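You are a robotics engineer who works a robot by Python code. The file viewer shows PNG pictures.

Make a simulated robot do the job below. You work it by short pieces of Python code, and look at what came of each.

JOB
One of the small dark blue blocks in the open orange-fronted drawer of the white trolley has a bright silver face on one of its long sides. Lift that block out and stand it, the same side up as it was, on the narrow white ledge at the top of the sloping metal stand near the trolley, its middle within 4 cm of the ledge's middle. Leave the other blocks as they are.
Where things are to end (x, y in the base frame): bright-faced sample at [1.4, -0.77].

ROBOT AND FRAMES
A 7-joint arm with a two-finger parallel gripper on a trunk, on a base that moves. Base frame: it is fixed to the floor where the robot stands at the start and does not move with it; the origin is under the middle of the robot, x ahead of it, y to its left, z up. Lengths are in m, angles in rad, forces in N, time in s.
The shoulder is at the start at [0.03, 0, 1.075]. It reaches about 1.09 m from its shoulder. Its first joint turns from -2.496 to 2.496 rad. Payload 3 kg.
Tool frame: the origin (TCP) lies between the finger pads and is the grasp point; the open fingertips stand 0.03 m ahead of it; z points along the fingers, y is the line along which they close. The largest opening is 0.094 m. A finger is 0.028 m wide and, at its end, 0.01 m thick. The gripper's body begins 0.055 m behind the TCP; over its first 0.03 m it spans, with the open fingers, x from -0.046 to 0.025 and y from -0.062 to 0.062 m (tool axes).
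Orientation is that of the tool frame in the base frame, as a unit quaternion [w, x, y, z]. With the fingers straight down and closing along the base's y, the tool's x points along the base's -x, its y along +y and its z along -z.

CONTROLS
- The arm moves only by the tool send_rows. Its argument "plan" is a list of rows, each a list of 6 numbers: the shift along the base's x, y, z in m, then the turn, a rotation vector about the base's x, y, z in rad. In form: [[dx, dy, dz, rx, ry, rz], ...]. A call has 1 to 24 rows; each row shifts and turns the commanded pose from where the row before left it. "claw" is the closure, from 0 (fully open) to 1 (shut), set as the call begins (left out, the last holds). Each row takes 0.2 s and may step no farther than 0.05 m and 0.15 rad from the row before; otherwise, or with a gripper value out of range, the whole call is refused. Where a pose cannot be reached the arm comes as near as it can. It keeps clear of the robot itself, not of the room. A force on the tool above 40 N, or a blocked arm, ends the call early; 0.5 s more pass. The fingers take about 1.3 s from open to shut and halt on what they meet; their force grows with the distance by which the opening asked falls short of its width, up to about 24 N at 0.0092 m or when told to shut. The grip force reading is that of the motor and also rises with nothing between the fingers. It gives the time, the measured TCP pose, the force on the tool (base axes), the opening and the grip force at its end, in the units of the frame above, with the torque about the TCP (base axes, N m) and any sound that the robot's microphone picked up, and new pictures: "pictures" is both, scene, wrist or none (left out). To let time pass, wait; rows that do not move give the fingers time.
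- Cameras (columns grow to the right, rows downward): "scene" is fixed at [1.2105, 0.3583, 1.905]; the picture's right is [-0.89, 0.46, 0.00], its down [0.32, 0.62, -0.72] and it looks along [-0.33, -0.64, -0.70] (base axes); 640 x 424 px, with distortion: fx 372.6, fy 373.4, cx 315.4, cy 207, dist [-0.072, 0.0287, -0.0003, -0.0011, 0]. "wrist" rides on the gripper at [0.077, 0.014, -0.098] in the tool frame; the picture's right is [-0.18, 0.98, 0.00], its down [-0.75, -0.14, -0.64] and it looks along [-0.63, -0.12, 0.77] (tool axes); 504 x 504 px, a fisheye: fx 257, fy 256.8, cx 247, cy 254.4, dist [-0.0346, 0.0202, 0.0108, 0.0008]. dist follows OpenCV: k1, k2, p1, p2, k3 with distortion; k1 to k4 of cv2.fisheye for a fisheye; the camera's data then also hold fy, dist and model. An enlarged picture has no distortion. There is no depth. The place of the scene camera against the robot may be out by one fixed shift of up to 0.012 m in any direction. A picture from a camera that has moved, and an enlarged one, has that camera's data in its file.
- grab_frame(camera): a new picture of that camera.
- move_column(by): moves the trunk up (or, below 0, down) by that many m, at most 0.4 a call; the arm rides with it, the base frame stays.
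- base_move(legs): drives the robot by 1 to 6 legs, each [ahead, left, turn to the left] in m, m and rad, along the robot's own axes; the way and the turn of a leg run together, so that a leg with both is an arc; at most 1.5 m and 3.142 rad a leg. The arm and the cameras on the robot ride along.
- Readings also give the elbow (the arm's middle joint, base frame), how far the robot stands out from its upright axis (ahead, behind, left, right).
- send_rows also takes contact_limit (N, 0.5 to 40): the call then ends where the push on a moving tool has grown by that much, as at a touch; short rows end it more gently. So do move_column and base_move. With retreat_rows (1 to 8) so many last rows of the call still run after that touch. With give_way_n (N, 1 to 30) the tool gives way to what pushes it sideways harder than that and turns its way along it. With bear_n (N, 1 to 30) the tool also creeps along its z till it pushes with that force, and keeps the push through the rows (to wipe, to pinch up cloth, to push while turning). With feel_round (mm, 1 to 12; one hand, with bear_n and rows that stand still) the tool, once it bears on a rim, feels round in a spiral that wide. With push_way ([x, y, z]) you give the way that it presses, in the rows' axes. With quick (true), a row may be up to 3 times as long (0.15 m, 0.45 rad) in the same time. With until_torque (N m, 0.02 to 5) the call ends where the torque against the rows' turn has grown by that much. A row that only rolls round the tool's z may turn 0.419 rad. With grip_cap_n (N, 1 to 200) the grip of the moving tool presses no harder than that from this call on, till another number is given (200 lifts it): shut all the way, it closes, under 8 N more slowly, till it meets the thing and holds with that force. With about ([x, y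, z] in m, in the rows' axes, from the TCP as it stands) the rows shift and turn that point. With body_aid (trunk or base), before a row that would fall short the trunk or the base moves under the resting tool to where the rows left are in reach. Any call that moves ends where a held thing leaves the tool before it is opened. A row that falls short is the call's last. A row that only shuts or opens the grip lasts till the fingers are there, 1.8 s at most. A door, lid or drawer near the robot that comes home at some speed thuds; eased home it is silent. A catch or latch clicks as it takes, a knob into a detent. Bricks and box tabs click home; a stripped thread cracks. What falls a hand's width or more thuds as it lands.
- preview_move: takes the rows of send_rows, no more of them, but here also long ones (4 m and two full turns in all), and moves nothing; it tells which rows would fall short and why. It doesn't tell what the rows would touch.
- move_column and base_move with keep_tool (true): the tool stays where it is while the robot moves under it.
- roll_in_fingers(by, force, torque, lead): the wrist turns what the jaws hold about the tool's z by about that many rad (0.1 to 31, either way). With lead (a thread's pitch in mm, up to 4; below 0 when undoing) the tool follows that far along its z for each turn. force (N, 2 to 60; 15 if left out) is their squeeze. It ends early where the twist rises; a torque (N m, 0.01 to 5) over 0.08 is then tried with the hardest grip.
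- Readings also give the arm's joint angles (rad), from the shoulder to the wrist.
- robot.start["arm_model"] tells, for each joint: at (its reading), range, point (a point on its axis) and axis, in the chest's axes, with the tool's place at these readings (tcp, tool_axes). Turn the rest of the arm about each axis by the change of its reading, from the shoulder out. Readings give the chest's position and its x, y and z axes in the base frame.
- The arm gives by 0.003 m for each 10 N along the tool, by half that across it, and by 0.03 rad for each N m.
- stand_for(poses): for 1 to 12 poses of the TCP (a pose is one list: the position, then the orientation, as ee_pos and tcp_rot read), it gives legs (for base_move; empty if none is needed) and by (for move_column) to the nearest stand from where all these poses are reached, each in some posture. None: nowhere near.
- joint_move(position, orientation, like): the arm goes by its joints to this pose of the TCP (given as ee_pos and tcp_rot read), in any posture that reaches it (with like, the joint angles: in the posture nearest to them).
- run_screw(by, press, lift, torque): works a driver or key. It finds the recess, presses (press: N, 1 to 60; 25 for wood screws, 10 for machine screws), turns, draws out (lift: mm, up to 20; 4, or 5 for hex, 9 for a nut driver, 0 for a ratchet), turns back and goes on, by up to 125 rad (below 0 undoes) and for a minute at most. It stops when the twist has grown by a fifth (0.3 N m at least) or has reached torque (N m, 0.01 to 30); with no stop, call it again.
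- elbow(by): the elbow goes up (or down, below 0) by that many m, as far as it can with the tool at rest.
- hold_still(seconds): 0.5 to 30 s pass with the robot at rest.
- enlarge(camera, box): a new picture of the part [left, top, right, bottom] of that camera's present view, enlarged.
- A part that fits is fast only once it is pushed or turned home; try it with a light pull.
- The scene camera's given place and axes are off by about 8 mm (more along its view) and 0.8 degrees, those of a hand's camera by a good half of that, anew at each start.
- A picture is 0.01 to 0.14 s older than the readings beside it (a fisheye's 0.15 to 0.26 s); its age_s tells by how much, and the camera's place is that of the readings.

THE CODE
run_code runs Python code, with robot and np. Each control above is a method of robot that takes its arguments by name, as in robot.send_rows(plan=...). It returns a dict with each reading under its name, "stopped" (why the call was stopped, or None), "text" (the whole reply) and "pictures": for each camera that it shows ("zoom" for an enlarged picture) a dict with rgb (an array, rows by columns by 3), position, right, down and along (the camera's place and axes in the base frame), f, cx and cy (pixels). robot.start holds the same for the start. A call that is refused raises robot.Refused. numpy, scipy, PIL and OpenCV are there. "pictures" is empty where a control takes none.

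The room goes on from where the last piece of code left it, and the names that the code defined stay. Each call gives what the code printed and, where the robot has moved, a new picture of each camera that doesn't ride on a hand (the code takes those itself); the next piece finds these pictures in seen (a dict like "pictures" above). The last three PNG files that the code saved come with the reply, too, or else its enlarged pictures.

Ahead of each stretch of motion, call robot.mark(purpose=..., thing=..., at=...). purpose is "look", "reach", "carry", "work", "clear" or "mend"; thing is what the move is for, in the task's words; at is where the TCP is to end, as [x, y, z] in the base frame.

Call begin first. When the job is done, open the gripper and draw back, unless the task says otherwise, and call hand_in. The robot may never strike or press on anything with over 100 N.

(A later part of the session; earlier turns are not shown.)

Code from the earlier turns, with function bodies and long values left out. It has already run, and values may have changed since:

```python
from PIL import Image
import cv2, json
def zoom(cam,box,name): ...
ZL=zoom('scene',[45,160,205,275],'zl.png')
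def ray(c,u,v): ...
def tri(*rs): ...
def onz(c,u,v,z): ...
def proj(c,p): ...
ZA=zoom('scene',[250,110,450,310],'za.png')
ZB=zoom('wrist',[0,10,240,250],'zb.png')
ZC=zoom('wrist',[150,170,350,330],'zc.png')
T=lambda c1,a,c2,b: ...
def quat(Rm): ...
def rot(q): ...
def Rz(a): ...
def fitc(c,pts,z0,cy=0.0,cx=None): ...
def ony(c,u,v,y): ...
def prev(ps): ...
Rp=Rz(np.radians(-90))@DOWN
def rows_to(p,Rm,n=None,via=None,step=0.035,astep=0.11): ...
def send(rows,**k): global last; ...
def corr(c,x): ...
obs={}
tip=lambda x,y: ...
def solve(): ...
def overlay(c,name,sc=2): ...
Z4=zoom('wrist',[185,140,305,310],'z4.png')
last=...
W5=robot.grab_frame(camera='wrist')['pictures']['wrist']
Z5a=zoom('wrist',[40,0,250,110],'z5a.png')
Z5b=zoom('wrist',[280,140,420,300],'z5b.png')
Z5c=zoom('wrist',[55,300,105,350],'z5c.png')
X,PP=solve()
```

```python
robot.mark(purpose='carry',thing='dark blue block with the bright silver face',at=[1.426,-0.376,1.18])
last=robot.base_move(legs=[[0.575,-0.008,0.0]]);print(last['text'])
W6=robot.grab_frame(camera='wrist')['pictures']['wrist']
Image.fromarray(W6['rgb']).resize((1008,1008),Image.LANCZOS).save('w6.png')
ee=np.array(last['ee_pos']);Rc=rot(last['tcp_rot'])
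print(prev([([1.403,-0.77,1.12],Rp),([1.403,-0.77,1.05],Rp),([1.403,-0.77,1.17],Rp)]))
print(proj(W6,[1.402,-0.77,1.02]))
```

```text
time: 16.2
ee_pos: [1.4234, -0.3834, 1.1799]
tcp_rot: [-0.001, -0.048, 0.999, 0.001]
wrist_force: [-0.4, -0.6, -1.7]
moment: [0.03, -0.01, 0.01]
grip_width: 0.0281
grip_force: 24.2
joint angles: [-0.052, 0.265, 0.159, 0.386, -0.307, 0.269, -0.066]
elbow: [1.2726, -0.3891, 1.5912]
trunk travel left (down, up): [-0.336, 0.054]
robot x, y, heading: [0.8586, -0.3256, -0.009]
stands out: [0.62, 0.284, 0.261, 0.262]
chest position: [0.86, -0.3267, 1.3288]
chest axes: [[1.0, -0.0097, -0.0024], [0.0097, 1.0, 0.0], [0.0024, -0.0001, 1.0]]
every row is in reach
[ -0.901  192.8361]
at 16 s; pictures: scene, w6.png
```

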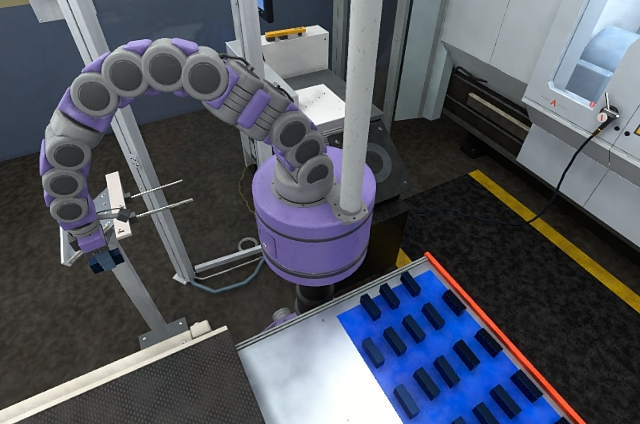

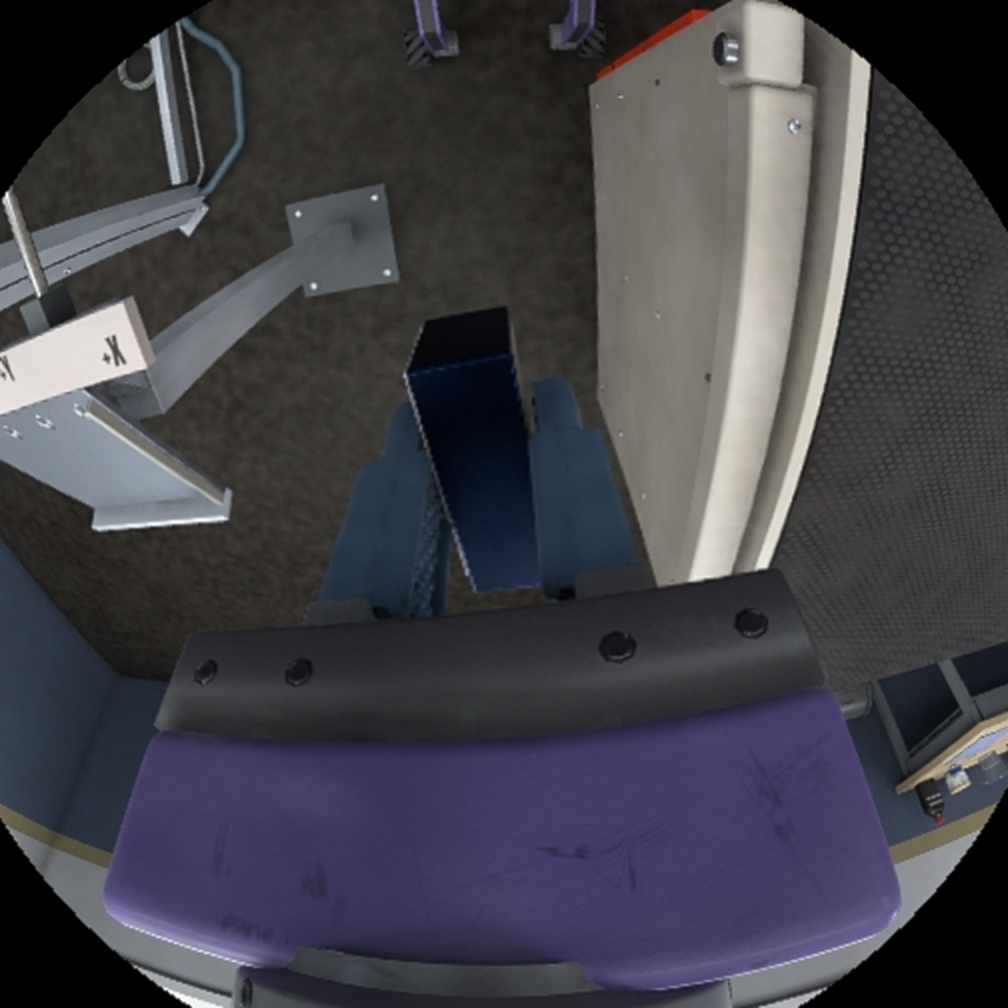

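```python
Z6=zoom('wrist',[0,130,95,225],'z6.png')
im=Z6['rgb'].copy()
for p in [(351,273),(296,291),(305,255),(306,167)]:
    q=onz(corr(ZL,X),*p,1.02);uv=proj(corr(Z6,X),q);print(q,uv)
    cv2.circle(im,tuple(int(round(a)) for a in uv),2,(255,0,0),-1)
Image.fromarray(im).resize((1008,1008),Image.LANCZOS).save('a.png')
Image.fromarray(ZL['rgb'][20:320,200:420]).resize((880,1200),Image.LANCZOS).save('b.png')
```

```text
z6.png (504, 504, 3) {'position': array([ 1.3464, -0.3771,  1.2787]), 'right': array([ 0.0914,  0.9958, -0.0003]), 'down': array([ 0.7641, -0.0699,  0.6413]), 'along': array([ 0.6386, -0.0589, -0.7673]), 'f': 528.7, 'cx': 865.0, 'cy': 504.9, 'age_s': 0.232}
[ 1.3786 -0.5891  1.02  ] [389.2067 216.0605]
[ 1.424  -0.5893  1.02  ] [450.1995 317.8992]
[ 1.4118 -0.63    1.02  ] [355.671  300.6753]
[ 1.3969 -0.7481  1.02  ] [103.4434 292.048 ]
at 16 s; pictures: z6.png, a.png, b.png
```

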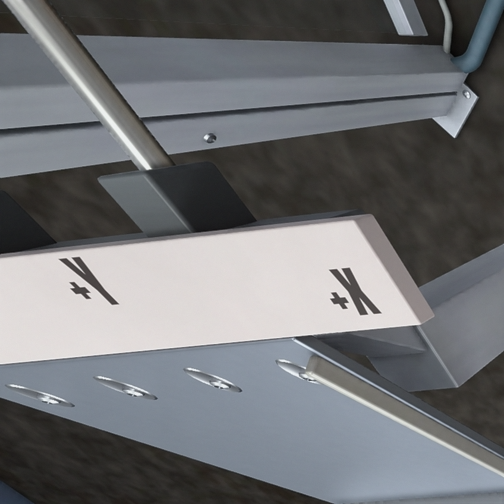

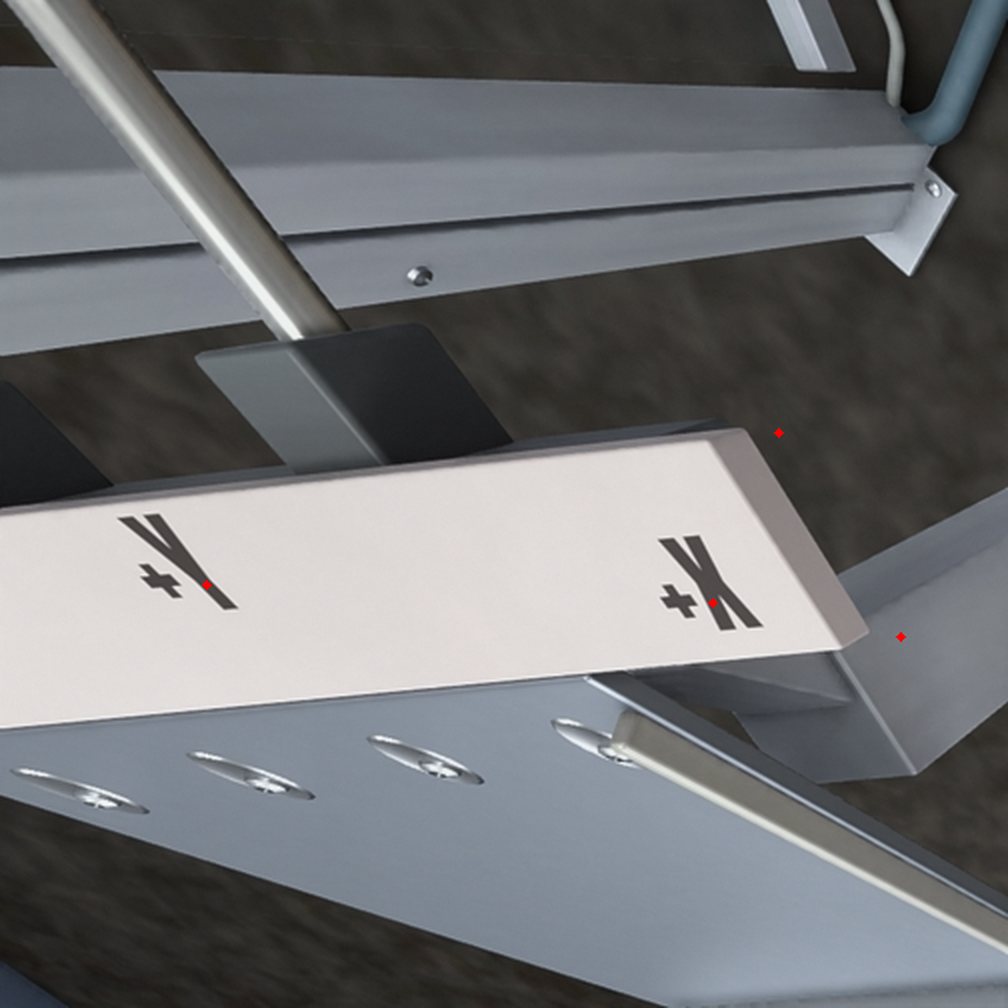

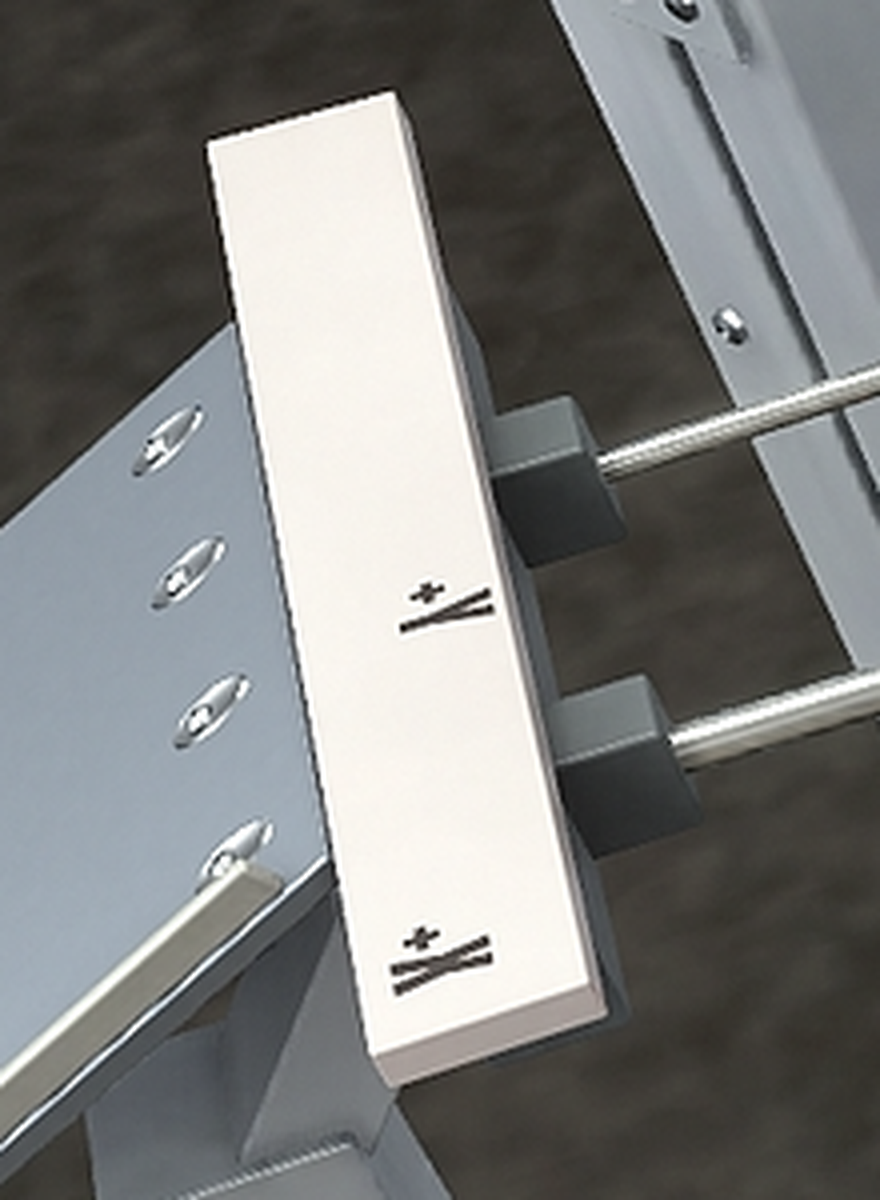

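```python
obs['Lnear-']=[(ZL,(347.1,265.1)),(Z6,(356,221.3))];obs['Lnear+']=[(ZL,(292.6,283.1)),(Z6,(420,324.3))]
obs['pX']=[(ZL,(304.8,253.9)),(Z6,(339.3,300.3))];obs['pY']=[(ZL,(306.2,167.8)),(Z6,(80,290))]
for k in ('Lnear-','Lnear+','pX','pY'): print(k,*tri(*[ray(corr(c,X),*a) for c,a in obs[k]]))
ov=[1.402,-0.77,1.125]
rows=rows_to(ov,Rp,via=[1.43,-0.66,1.18],step=0.035,astep=0.11)
pv=robot.preview_move(plan=rows)['text'];print(len(rows),pv)
if pv.startswith('every row'):
    robot.mark(purpose='carry',thing='dark blue block with the bright silver face',at=[1.402,-0.77,1.06])
    r=send(rows)
    W7=robot.grab_frame(camera='wrist')['pictures']['wrist']
    Image.fromarray(W7['rgb']).resize((1008,1008),Image.LANCZOS).save('w7.png')
    Z7=zoom('wrist',[130,0,330,200],'z7.png')
    Z7s=zoom('scene',[60,140,190,245],'z7s.png')
```

```text
Lnear- [ 1.383  -0.6233  0.9991] [0.0011177361300138962, 0.0011177361300139025]
Lnear+ [ 1.4318 -0.6256  0.9973] [0.0010364804463683056, 0.0010364804463680662]
pX [ 1.4237 -0.6903  0.9676] [0.0005564516760217904, 0.0005564516760219056]
pY [ 1.3858 -0.6823  1.0717] [0.0007225632529995241, 0.0007225632529994551]
19 every row is in reach
time: 21.2
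ee_pos: [1.4017, -0.7705, 1.1253]
tcp_rot: [-0.003, 0.706, 0.708, -0.001]
wrist_force: [-0.7, -1.2, -1.3]
moment: [-0.01, 0.0, 0.03]
grip_width: 0.0281
grip_force: 24.0
joint angles: [0.243, 0.463, 0.318, 0.094, -0.108, 0.449, 0.714]
elbow: [1.2616, -0.6101, 1.4576]
joints allow a turn about the tool's z of: [2.269, -4.014]
trunk travel left (down, up): [-0.336, 0.054]
robot x, y, heading: [0.8581, -0.3254, -0.009]
stands out: [0.619, 0.285, 0.261, 0.508]
chest position: [0.8603, -0.3311, 1.3283]
chest axes: [[0.9999, -0.0097, -0.0029], [0.0097, 1.0, 0.0023], [0.0029, -0.0024, 1.0]]
z7.png (504, 504, 3) {'position': array([ 1.4162, -0.6957,  1.2244]), 'right': array([ 0.9828, -0.185 , -0.0026]), 'down': array([-0.1406, -0.7564,  0.6389]), 'along': array([-0.1201, -0.6274, -0.7694]), 'f': 336.3, 'cx': 295.4, 'cy': 576.4, 'age_s': 0.24}
z7s.png (422, 640, 3) {'position': array([1.2105, 0.3583, 1.905 ]), 'right': array([-0.887 ,  0.4617,  0.    ]), 'down': array([ 0.3216,  0.6178, -0.7176]), 'along': array([-0.3313, -0.6366, -0.6964]), 'f': 1460.5, 'cx': 1082.1, 'cy': 269.3, 'age_s': 0.03}
at 21 s; pictures: scene, w7.png, z7.png, z7s.png
```

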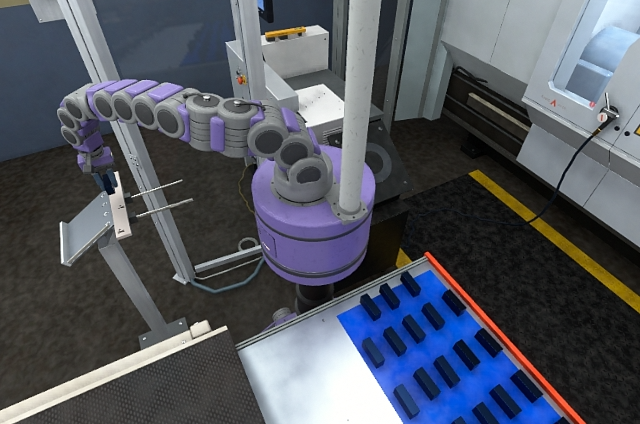

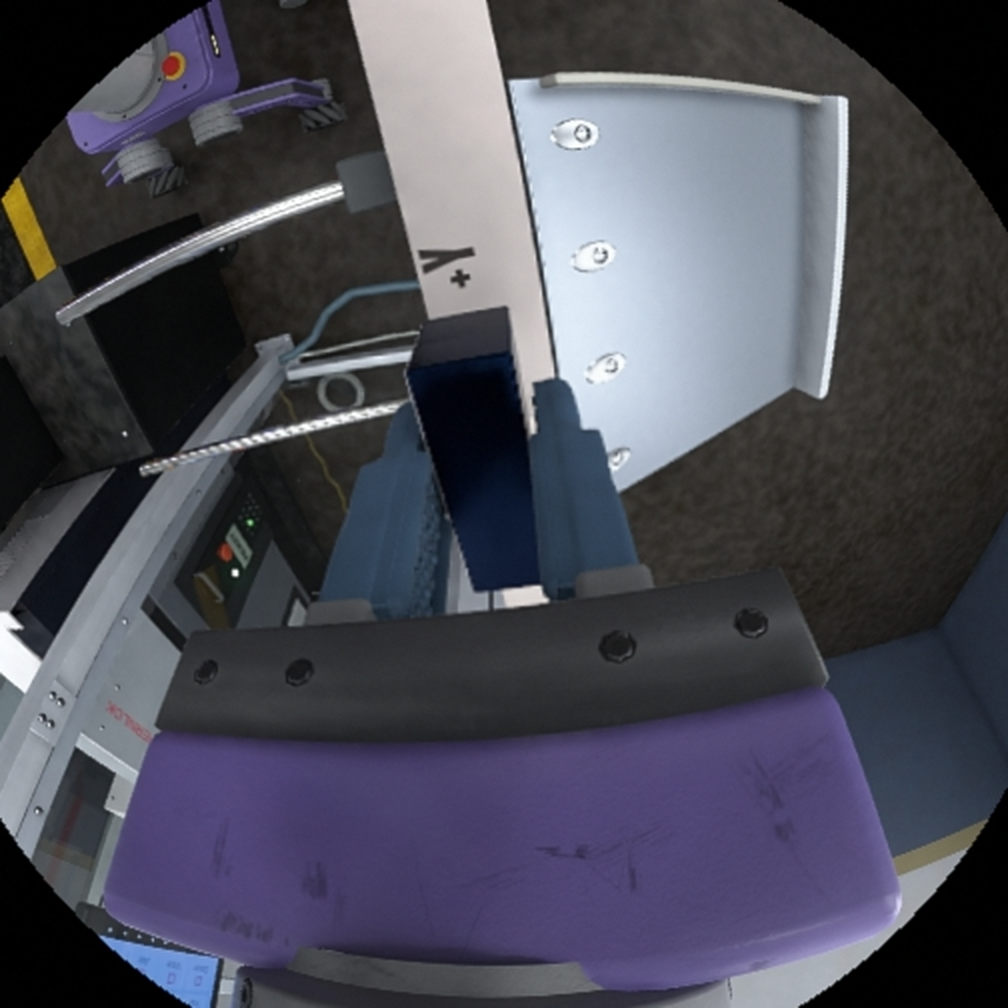

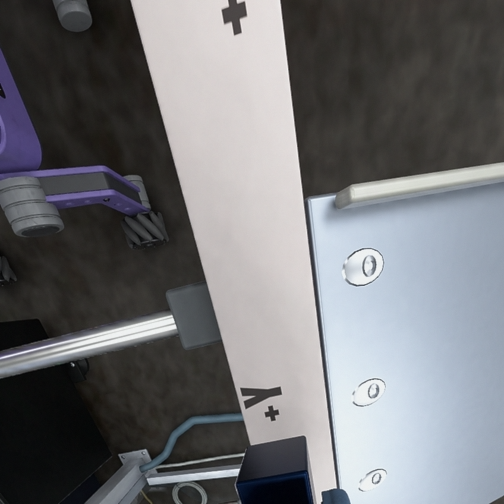

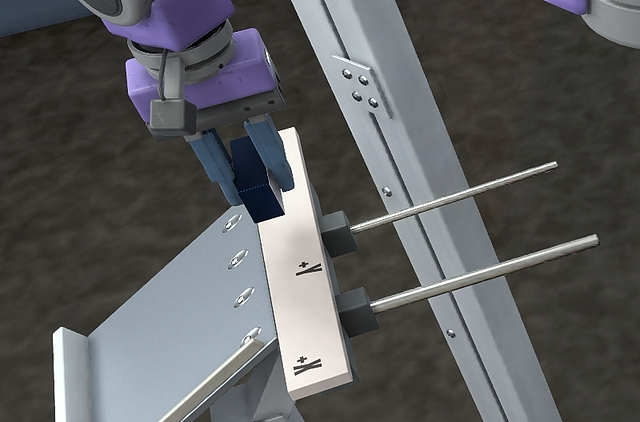

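```python
obs['pX'].append((Z7,(234.5,15)));obs['pY'].append((Z7,(272,413)))
obs['rodtip'].append((W7,(141/2,470/2)))
obs['rodtip2']=[(ZL,(575,146)),(W7,(58/2,318/2))]
obs['sc2']=[(ZL,(250,199.5)),(Z6,(218,384)),(Z7,(370,266))]
for k in ('pX','pY','rodtip','rodtip2'): print(k,*tri(*[ray(corr(c,X),*a) for c,a in obs[k]]), 'wrist only',tri(*[ray(corr(c,X),*a) for c,a in obs[k][1:]]) if len(obs[k])>2 else '')
del obs['sc2']
X0=X.copy()
X,PP=solve()
for k in ('Lnear-','Lnear+','pX','pY'):print(k,PP[k])
zl=(PP['pX'][2]+PP['pY'][2])/2
for XX in (X0,X):
    Q=[onz(corr(ZL,XX),*p,zl) for p in [(251.6,55.8),(297.8,42.6),(347.1,265.1),(292.6,283.1)]];print('ledge',np.mean(Q,0),Q)
    print('edges',[onz(corr(Z7,XX),*p,zl) for p in [(130.5,0),(249,440),(281,0),(331,480)]])
    # block in the hand
    zt=last['ee_pos'][2]-0.0042
    cB=dict(Z4);cB.update({k:W7[k] for k in('position','right','down','along')})
    B=[onz(corr(cB,XX),*p,zt) for p in [(134,153),(284,124),(233,462)]];print('block',B,(B[1]+B[2])/2)
```

```text
pX [ 1.4098 -0.6246  1.0293] [0.0024059331324394143, 0.0031290402278372265, 0.0014448371095616792] wrist only (array([ 1.4096, -0.6255,  1.0319]), [0.0017315146681723859, 0.0017315146681727374])
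pY [ 1.3948 -0.7406  1.0286] [0.0028706132236938652, 0.003414014951862758, 0.001172606366990526] wrist only (array([ 1.3945, -0.7404,  1.0315]), [0.0018647842056680162, 0.0018647842056681426])
rodtip [ 1.1704 -0.8018  1.0027] [0.00018200631507267766, 0.004315195842092857, 0.0016979150200818517, 0.003323497073015686] wrist only (array([ 1.1705, -0.8018,  1.0027]), [0.004285037707881413, 0.0017684013001519076, 0.0033219717576954185])
rodtip2 [ 1.1595 -0.6921  0.9949] [0.002492571312413852, 0.00249257131241375] wrist only 
cost 95.23275435189726 cams [-0.001  -0.0022 -0.0077 -0.0116 -0.0007  0.0017  0.0011 -0.0011 -0.0015
 -0.0088 -0.002  -0.0023]
Lnear- [ 1.3791 -0.6003  1.0269]
Lnear+ [ 1.4262 -0.6069  1.0209]
pX [ 1.4095 -0.626   1.0327]
pY [ 1.3947 -0.7399  1.0331]
ledge [ 1.4006 -0.758   1.0329] [array([ 1.4231, -0.9292,  1.0329]), array([ 1.3786, -0.9303,  1.0329]), array([ 1.378 , -0.5864,  1.0329]), array([ 1.4225, -0.5862,  1.0329])]
edges [array([ 1.3807, -0.6171,  1.0329]), array([ 1.3807, -0.7508,  1.0329]), array([ 1.4261, -0.6257,  1.0329]), array([ 1.4228, -0.7826,  1.0329])]
block [array([ 1.3899, -0.738 ,  1.1211]), array([ 1.4139, -0.7377,  1.1211]), array([ 1.3899, -0.8131,  1.1211])] [ 1.4019 -0.7754  1.1211]
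ledge [ 1.4012 -0.7672  1.0329] [array([ 1.4239, -0.9404,  1.0329]), array([ 1.3791, -0.941 ,  1.0329]), array([ 1.3784, -0.5936,  1.0329]), array([ 1.4233, -0.5938,  1.0329])]
edges [array([ 1.3796, -0.6176,  1.0329]), array([ 1.3796, -0.751 ,  1.0329]), array([ 1.4248, -0.6262,  1.0329]), array([ 1.4217, -0.7826,  1.0329])]
block [array([ 1.389 , -0.7378,  1.1211]), array([ 1.413 , -0.7374,  1.1211]), array([ 1.389 , -0.8129,  1.1211])] [ 1.401  -0.7751  1.1211]
at 21 s; pictures: none, as the robot has not moved
```

```python
tgt=[1.4015,-0.7655,1.080]
rows=rows_to(tgt,Rp,n=4)
pv=robot.preview_move(plan=rows+[[0,0,-0.003,0,0,0]]*7)['text'];print(pv)
if pv.startswith('every row'):
    robot.mark(purpose='carry',thing='dark blue block with the bright silver face',at=[1.4015,-0.7655,1.069])
    r=send(rows)
    if r['stopped'] is None:
        dx=np.array(tgt)-np.array(r['ee_pos'])
        r=send([[dx[0]/2,dx[1]/2,-0.003,0,0,0]]*2+[[0,0,-0.0015,0,0,0]]*10,contact_limit=3.0)
W8=robot.grab_frame(camera='wrist')['pictures']['wrist']
Image.fromarray(W8['rgb']).resize((1008,1008),Image.LANCZOS).save('w8.png')
Z8=zoom('wrist',[185,140,305,310],'z8.png')
Z8s=zoom('scene',[80,170,160,230],'z8s.png')
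```

```text
every row is in reach
time: 22.5
ee_pos: [1.4019, -0.7644, 1.0821]
tcp_rot: [0.0, 0.706, 0.708, 0.002]
wrist_force: [0.2, 0.6, -1.7]
moment: [-0.01, -0.01, 0.03]
grip_width: 0.0281
grip_force: 24.3
joint angles: [0.239, 0.482, 0.319, 0.106, -0.073, 0.414, 0.71]
elbow: [1.2656, -0.6095, 1.4256]
joints allow a turn about the tool's z of: [2.269, -4.014]
trunk travel left (down, up): [-0.336, 0.054]
robot x, y, heading: [0.8581, -0.3255, -0.009]
stands out: [0.617, 0.285, 0.261, 0.501]
chest position: [0.8604, -0.3311, 1.3283]
chest axes: [[0.9999, -0.0097, -0.003], [0.0097, 1.0, 0.0023], [0.003, -0.0024, 1.0]]
time: 24.8
ee_pos: [1.401, -0.7654, 1.0671]
tcp_rot: [-0.001, 0.706, 0.708, 0.001]
wrist_force: [0.5, -0.2, -1.6]
moment: [0.02, 0.0, -0.01]
grip_width: 0.0281
grip_force: 23.3
joint angles: [0.246, 0.494, 0.314, 0.103, -0.052, 0.41, 0.705]
elbow: [1.2686, -0.6101, 1.4172]
joints allow a turn about the tool's z of: [2.269, -4.014]
trunk travel left (down, up): [-0.336, 0.054]
robot x, y, heading: [0.8581, -0.3255, -0.009]
stands out: [0.617, 0.285, 0.261, 0.502]
chest position: [0.86, -0.3309, 1.3283]
chest axes: [[0.9999, -0.0097, -0.0027], [0.0097, 1.0, 0.0022], [0.0027, -0.0022, 1.0]]
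stopped in row 9: the force on the tool changed by as much as was asked; the commanded pose now lies on the row's line, as far along as the tool got
z8.png (504, 504, 3) {'position': array([ 1.4162, -0.6891,  1.1655]), 'right': array([ 0.983 , -0.1837, -0.    ]), 'down': array([-0.141 , -0.7547,  0.6407]), 'along': array([-0.1177, -0.6297, -0.7679]), 'f': 702.7, 'cx': 258.0, 'cy': 345.6, 'age_s': 0.231}
z8s.png (422, 640, 3) {'position': array([1.2105, 0.3583, 1.905 ]), 'right': array([-0.887 ,  0.4617,  0.    ]), 'down': array([ 0.3216,  0.6178, -0.7176]), 'along': array([-0.3313, -0.6366, -0.6964]), 'f': 2565.7, 'cx': 1690.5, 'cy': 259.8, 'age_s': 0.021}
at 25 s; pictures: scene, w8.png, z8.png, z8s.png
```

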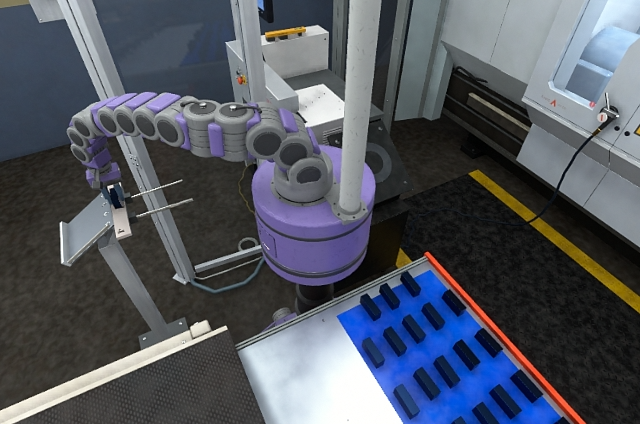

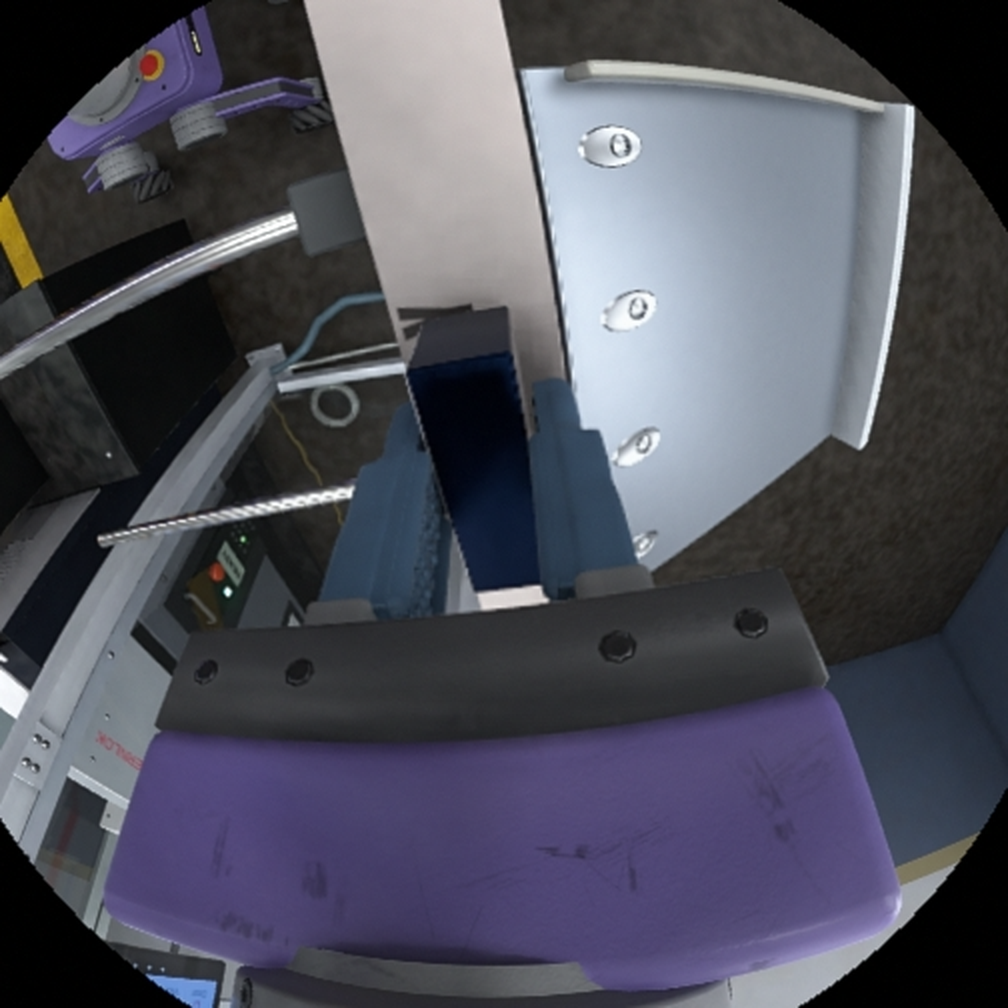

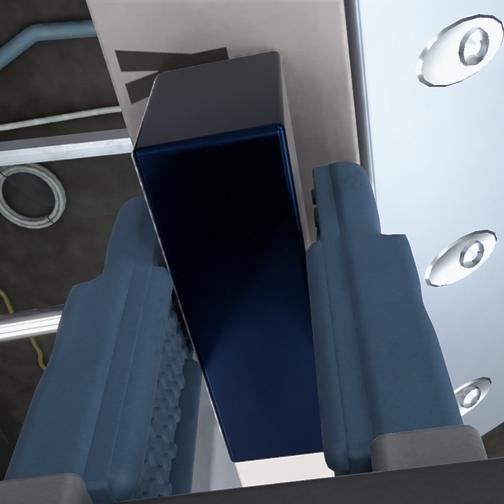

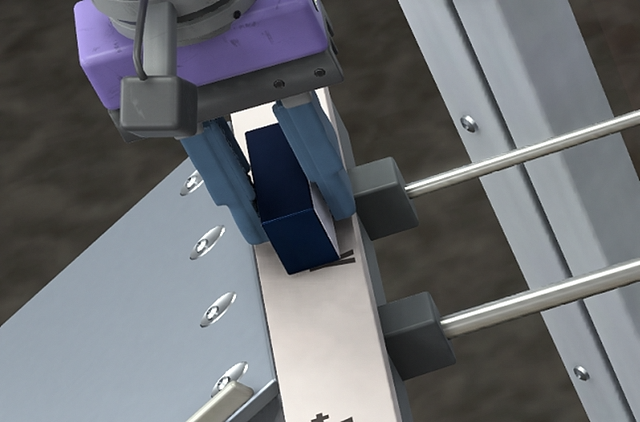

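```python
for z in (1.022,1.025,1.028,1.031):
    a=[onz(corr(Z7,X),*p,z) for p in [(241.5,412),(323,406)]];b=[onz(corr(Z8,X),*p,z) for p in [(107,70),(352,70)]]
    print(z,'width high',a[1][0]-a[0][0],'low',b[1][0]-b[0][0],'centre',(b[1][0]+b[0][0])/2)
print('Y tip',*tri(ray(corr(Z8,X),227,48),ray(corr(Z8s,X),310,270.5)))
print('block bottom corners',*tri(ray(corr(Z8,X),277,51),ray(corr(Z8s,X),288,275)),*tri(ray(corr(Z8,X),158,73),ray(corr(Z8s,X),338,262)))
```

```text
1.022 width high 0.04520673152905608 low 0.0485818959320754 centre 1.402491015463033
1.025 width high 0.04453820859622293 low 0.04756952062209607 centre 1.4028065611893488
1.028 width high 0.04386968566339 low 0.046557145312116965 centre 1.4031221069156643
1.031 width high 0.04320116273055685 low 0.045544770002137636 centre 1.4034376526419798
Y tip [ 1.4028 -0.728   1.0324] [0.001212308380285999, 0.0012123083802858706]
block bottom corners [ 1.4122 -0.7299  1.0324] [0.0007152741637193163, 0.0007152741637196467] [ 1.3896 -0.7303  1.0307] [0.0003859874598813526, 0.000385987459881652]
at 25 s; pictures: none, as the robot has not moved
```

```python
away=[1.385,-0.745,1.20]
robot.mark(purpose='clear',thing='dark blue block with the bright silver face',at=away)
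r=send([[0]*6],claw=0.45)
if r['grip_width']>0.045:
    r=send(rows_to(away,rot(last['tcp_rot']),n=6,via=[1.401,-0.7654,1.17]),claw=0.0)
W9=robot.grab_frame(camera='wrist')['pictures']['wrist']
u,v=proj(W9,[1.401,-0.767,1.05])
Z9=zoom('wrist',[int(u-70),int(v-70),int(u+70),int(v+70)],'z9.png')
Z9s=zoom('scene',[80,168,160,245],'z9s.png')
Z9d=zoom('scene',[330,240,600,424],'z9d.png')
```

```text
time: 25.6
ee_pos: [1.4005, -0.7655, 1.0672]
tcp_rot: [0.0, 0.71, 0.705, 0.0]
wrist_force: [-1.0, -0.4, -0.2]
mean force: [0.23, -0.37, 0.17]
moment: [0.0, -0.02, -0.03]
grip_width: 0.0522
grip_force: 0.1
joint angles: [0.244, 0.494, 0.316, 0.101, -0.051, 0.41, 0.71]
elbow: [1.2686, -0.6101, 1.4172]
joints allow a turn about the tool's z of: [2.269, -4.014]
trunk travel left (down, up): [-0.336, 0.054]
robot x, y, heading: [0.8581, -0.3255, -0.009]
stands out: [0.616, 0.285, 0.261, 0.502]
chest position: [0.8601, -0.3308, 1.3283]
chest axes: [[0.9999, -0.0097, -0.0028], [0.0097, 1.0, 0.0021], [0.0027, -0.0021, 1.0]]
time: 28.0
ee_pos: [1.386, -0.7434, 1.1984]
tcp_rot: [0.003, 0.709, 0.705, 0.001]
wrist_force: [0.0, 0.2, 1.1]
moment: [0.02, -0.01, 0.0]
grip_width: 0.094
grip_force: 0.1
joint angles: [0.19, 0.368, 0.356, 0.161, -0.307, 0.433, 0.803]
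elbow: [1.235, -0.5944, 1.5352]
joints allow a turn about the tool's z of: [2.269, -3.84]
trunk travel left (down, up): [-0.336, 0.054]
robot x, y, heading: [0.8581, -0.3255, -0.009]
stands out: [0.601, 0.285, 0.261, 0.478]
chest position: [0.8591, -0.3313, 1.3279]
chest axes: [[1.0, -0.0097, -0.0024], [0.0097, 1.0, 0.0018], [0.0024, -0.0019, 1.0]]
z9.png (504, 504, 3) {'position': array([ 1.3998, -0.666 ,  1.2954]), 'right': array([ 0.9817, -0.1902,  0.0074]), 'down': array([-0.1501, -0.75  ,  0.6442]), 'along': array([-0.117 , -0.6335, -0.7649]), 'f': 754.3, 'cx': 184.8, 'cy': 537.4, 'age_s': 0.23}
z9s.png (422, 640, 3) {'position': array([1.2105, 0.3583, 1.905 ]), 'right': array([-0.887 ,  0.4617,  0.    ]), 'down': array([ 0.3216,  0.6178, -0.7176]), 'along': array([-0.3313, -0.6366, -0.6964]), 'f': 1999.9, 'cx': 1388.2, 'cy': 213.7, 'age_s': 0.02}
z9d.png (422, 640, 3) {'position': array([1.2105, 0.3583, 1.905 ]), 'right': array([-0.887 ,  0.4617,  0.    ]), 'down': array([ 0.3216,  0.6178, -0.7176]), 'along': array([-0.3313, -0.6366, -0.6964]), 'f': 811.3, 'cx': -21.1, 'cy': -71.9, 'age_s': 0.02}
at 28 s; pictures: scene, z9.png, z9s.png, z9d.png
```

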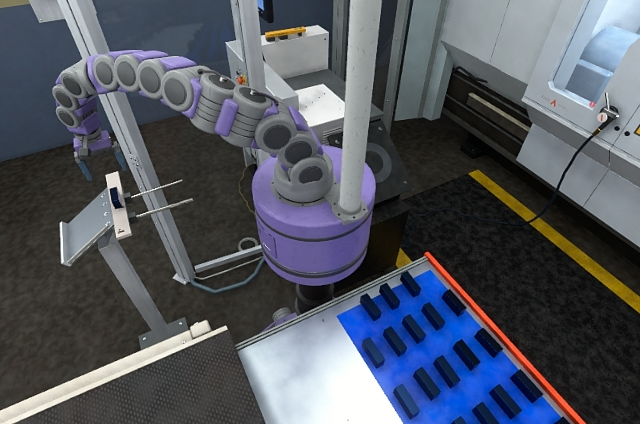

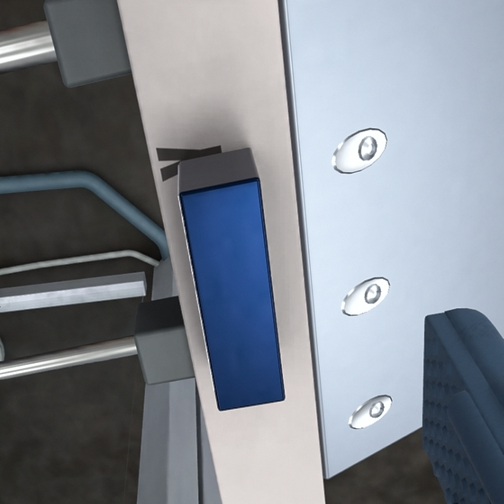

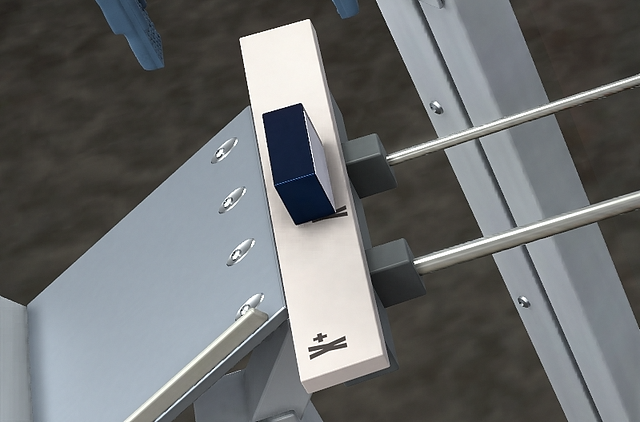

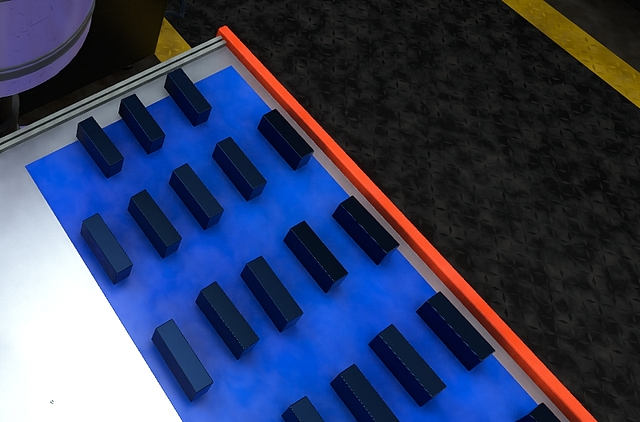

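```python
c=corr(Z9s,X)
Lm=np.mean([onz(c,*p,1.032) for p in [(240,39),(309,19),(383,354),(302,381)]],0)
Bm=np.mean([onz(c,*p,1.066) for p in [(263,112),(301,103),(315,173),(276,184)]],0)
Bw=np.mean([onz(corr(Z9,X),*p,1.066) for p in [(180,194),(259,177),(285,400),(219,410)]],0)
print(Lm,Bm,Bw,np.linalg.norm((Bm-Lm)[:2]))
```

```text
[ 1.4011 -0.7676  1.032 ] [ 1.3988 -0.7685  1.066 ] [ 1.3995 -0.7662  1.066 ] 0.002459776107565455
at 28 s; pictures: none, as the robot has not moved
```

Request:
hand_in()

```text
Handed in.
```

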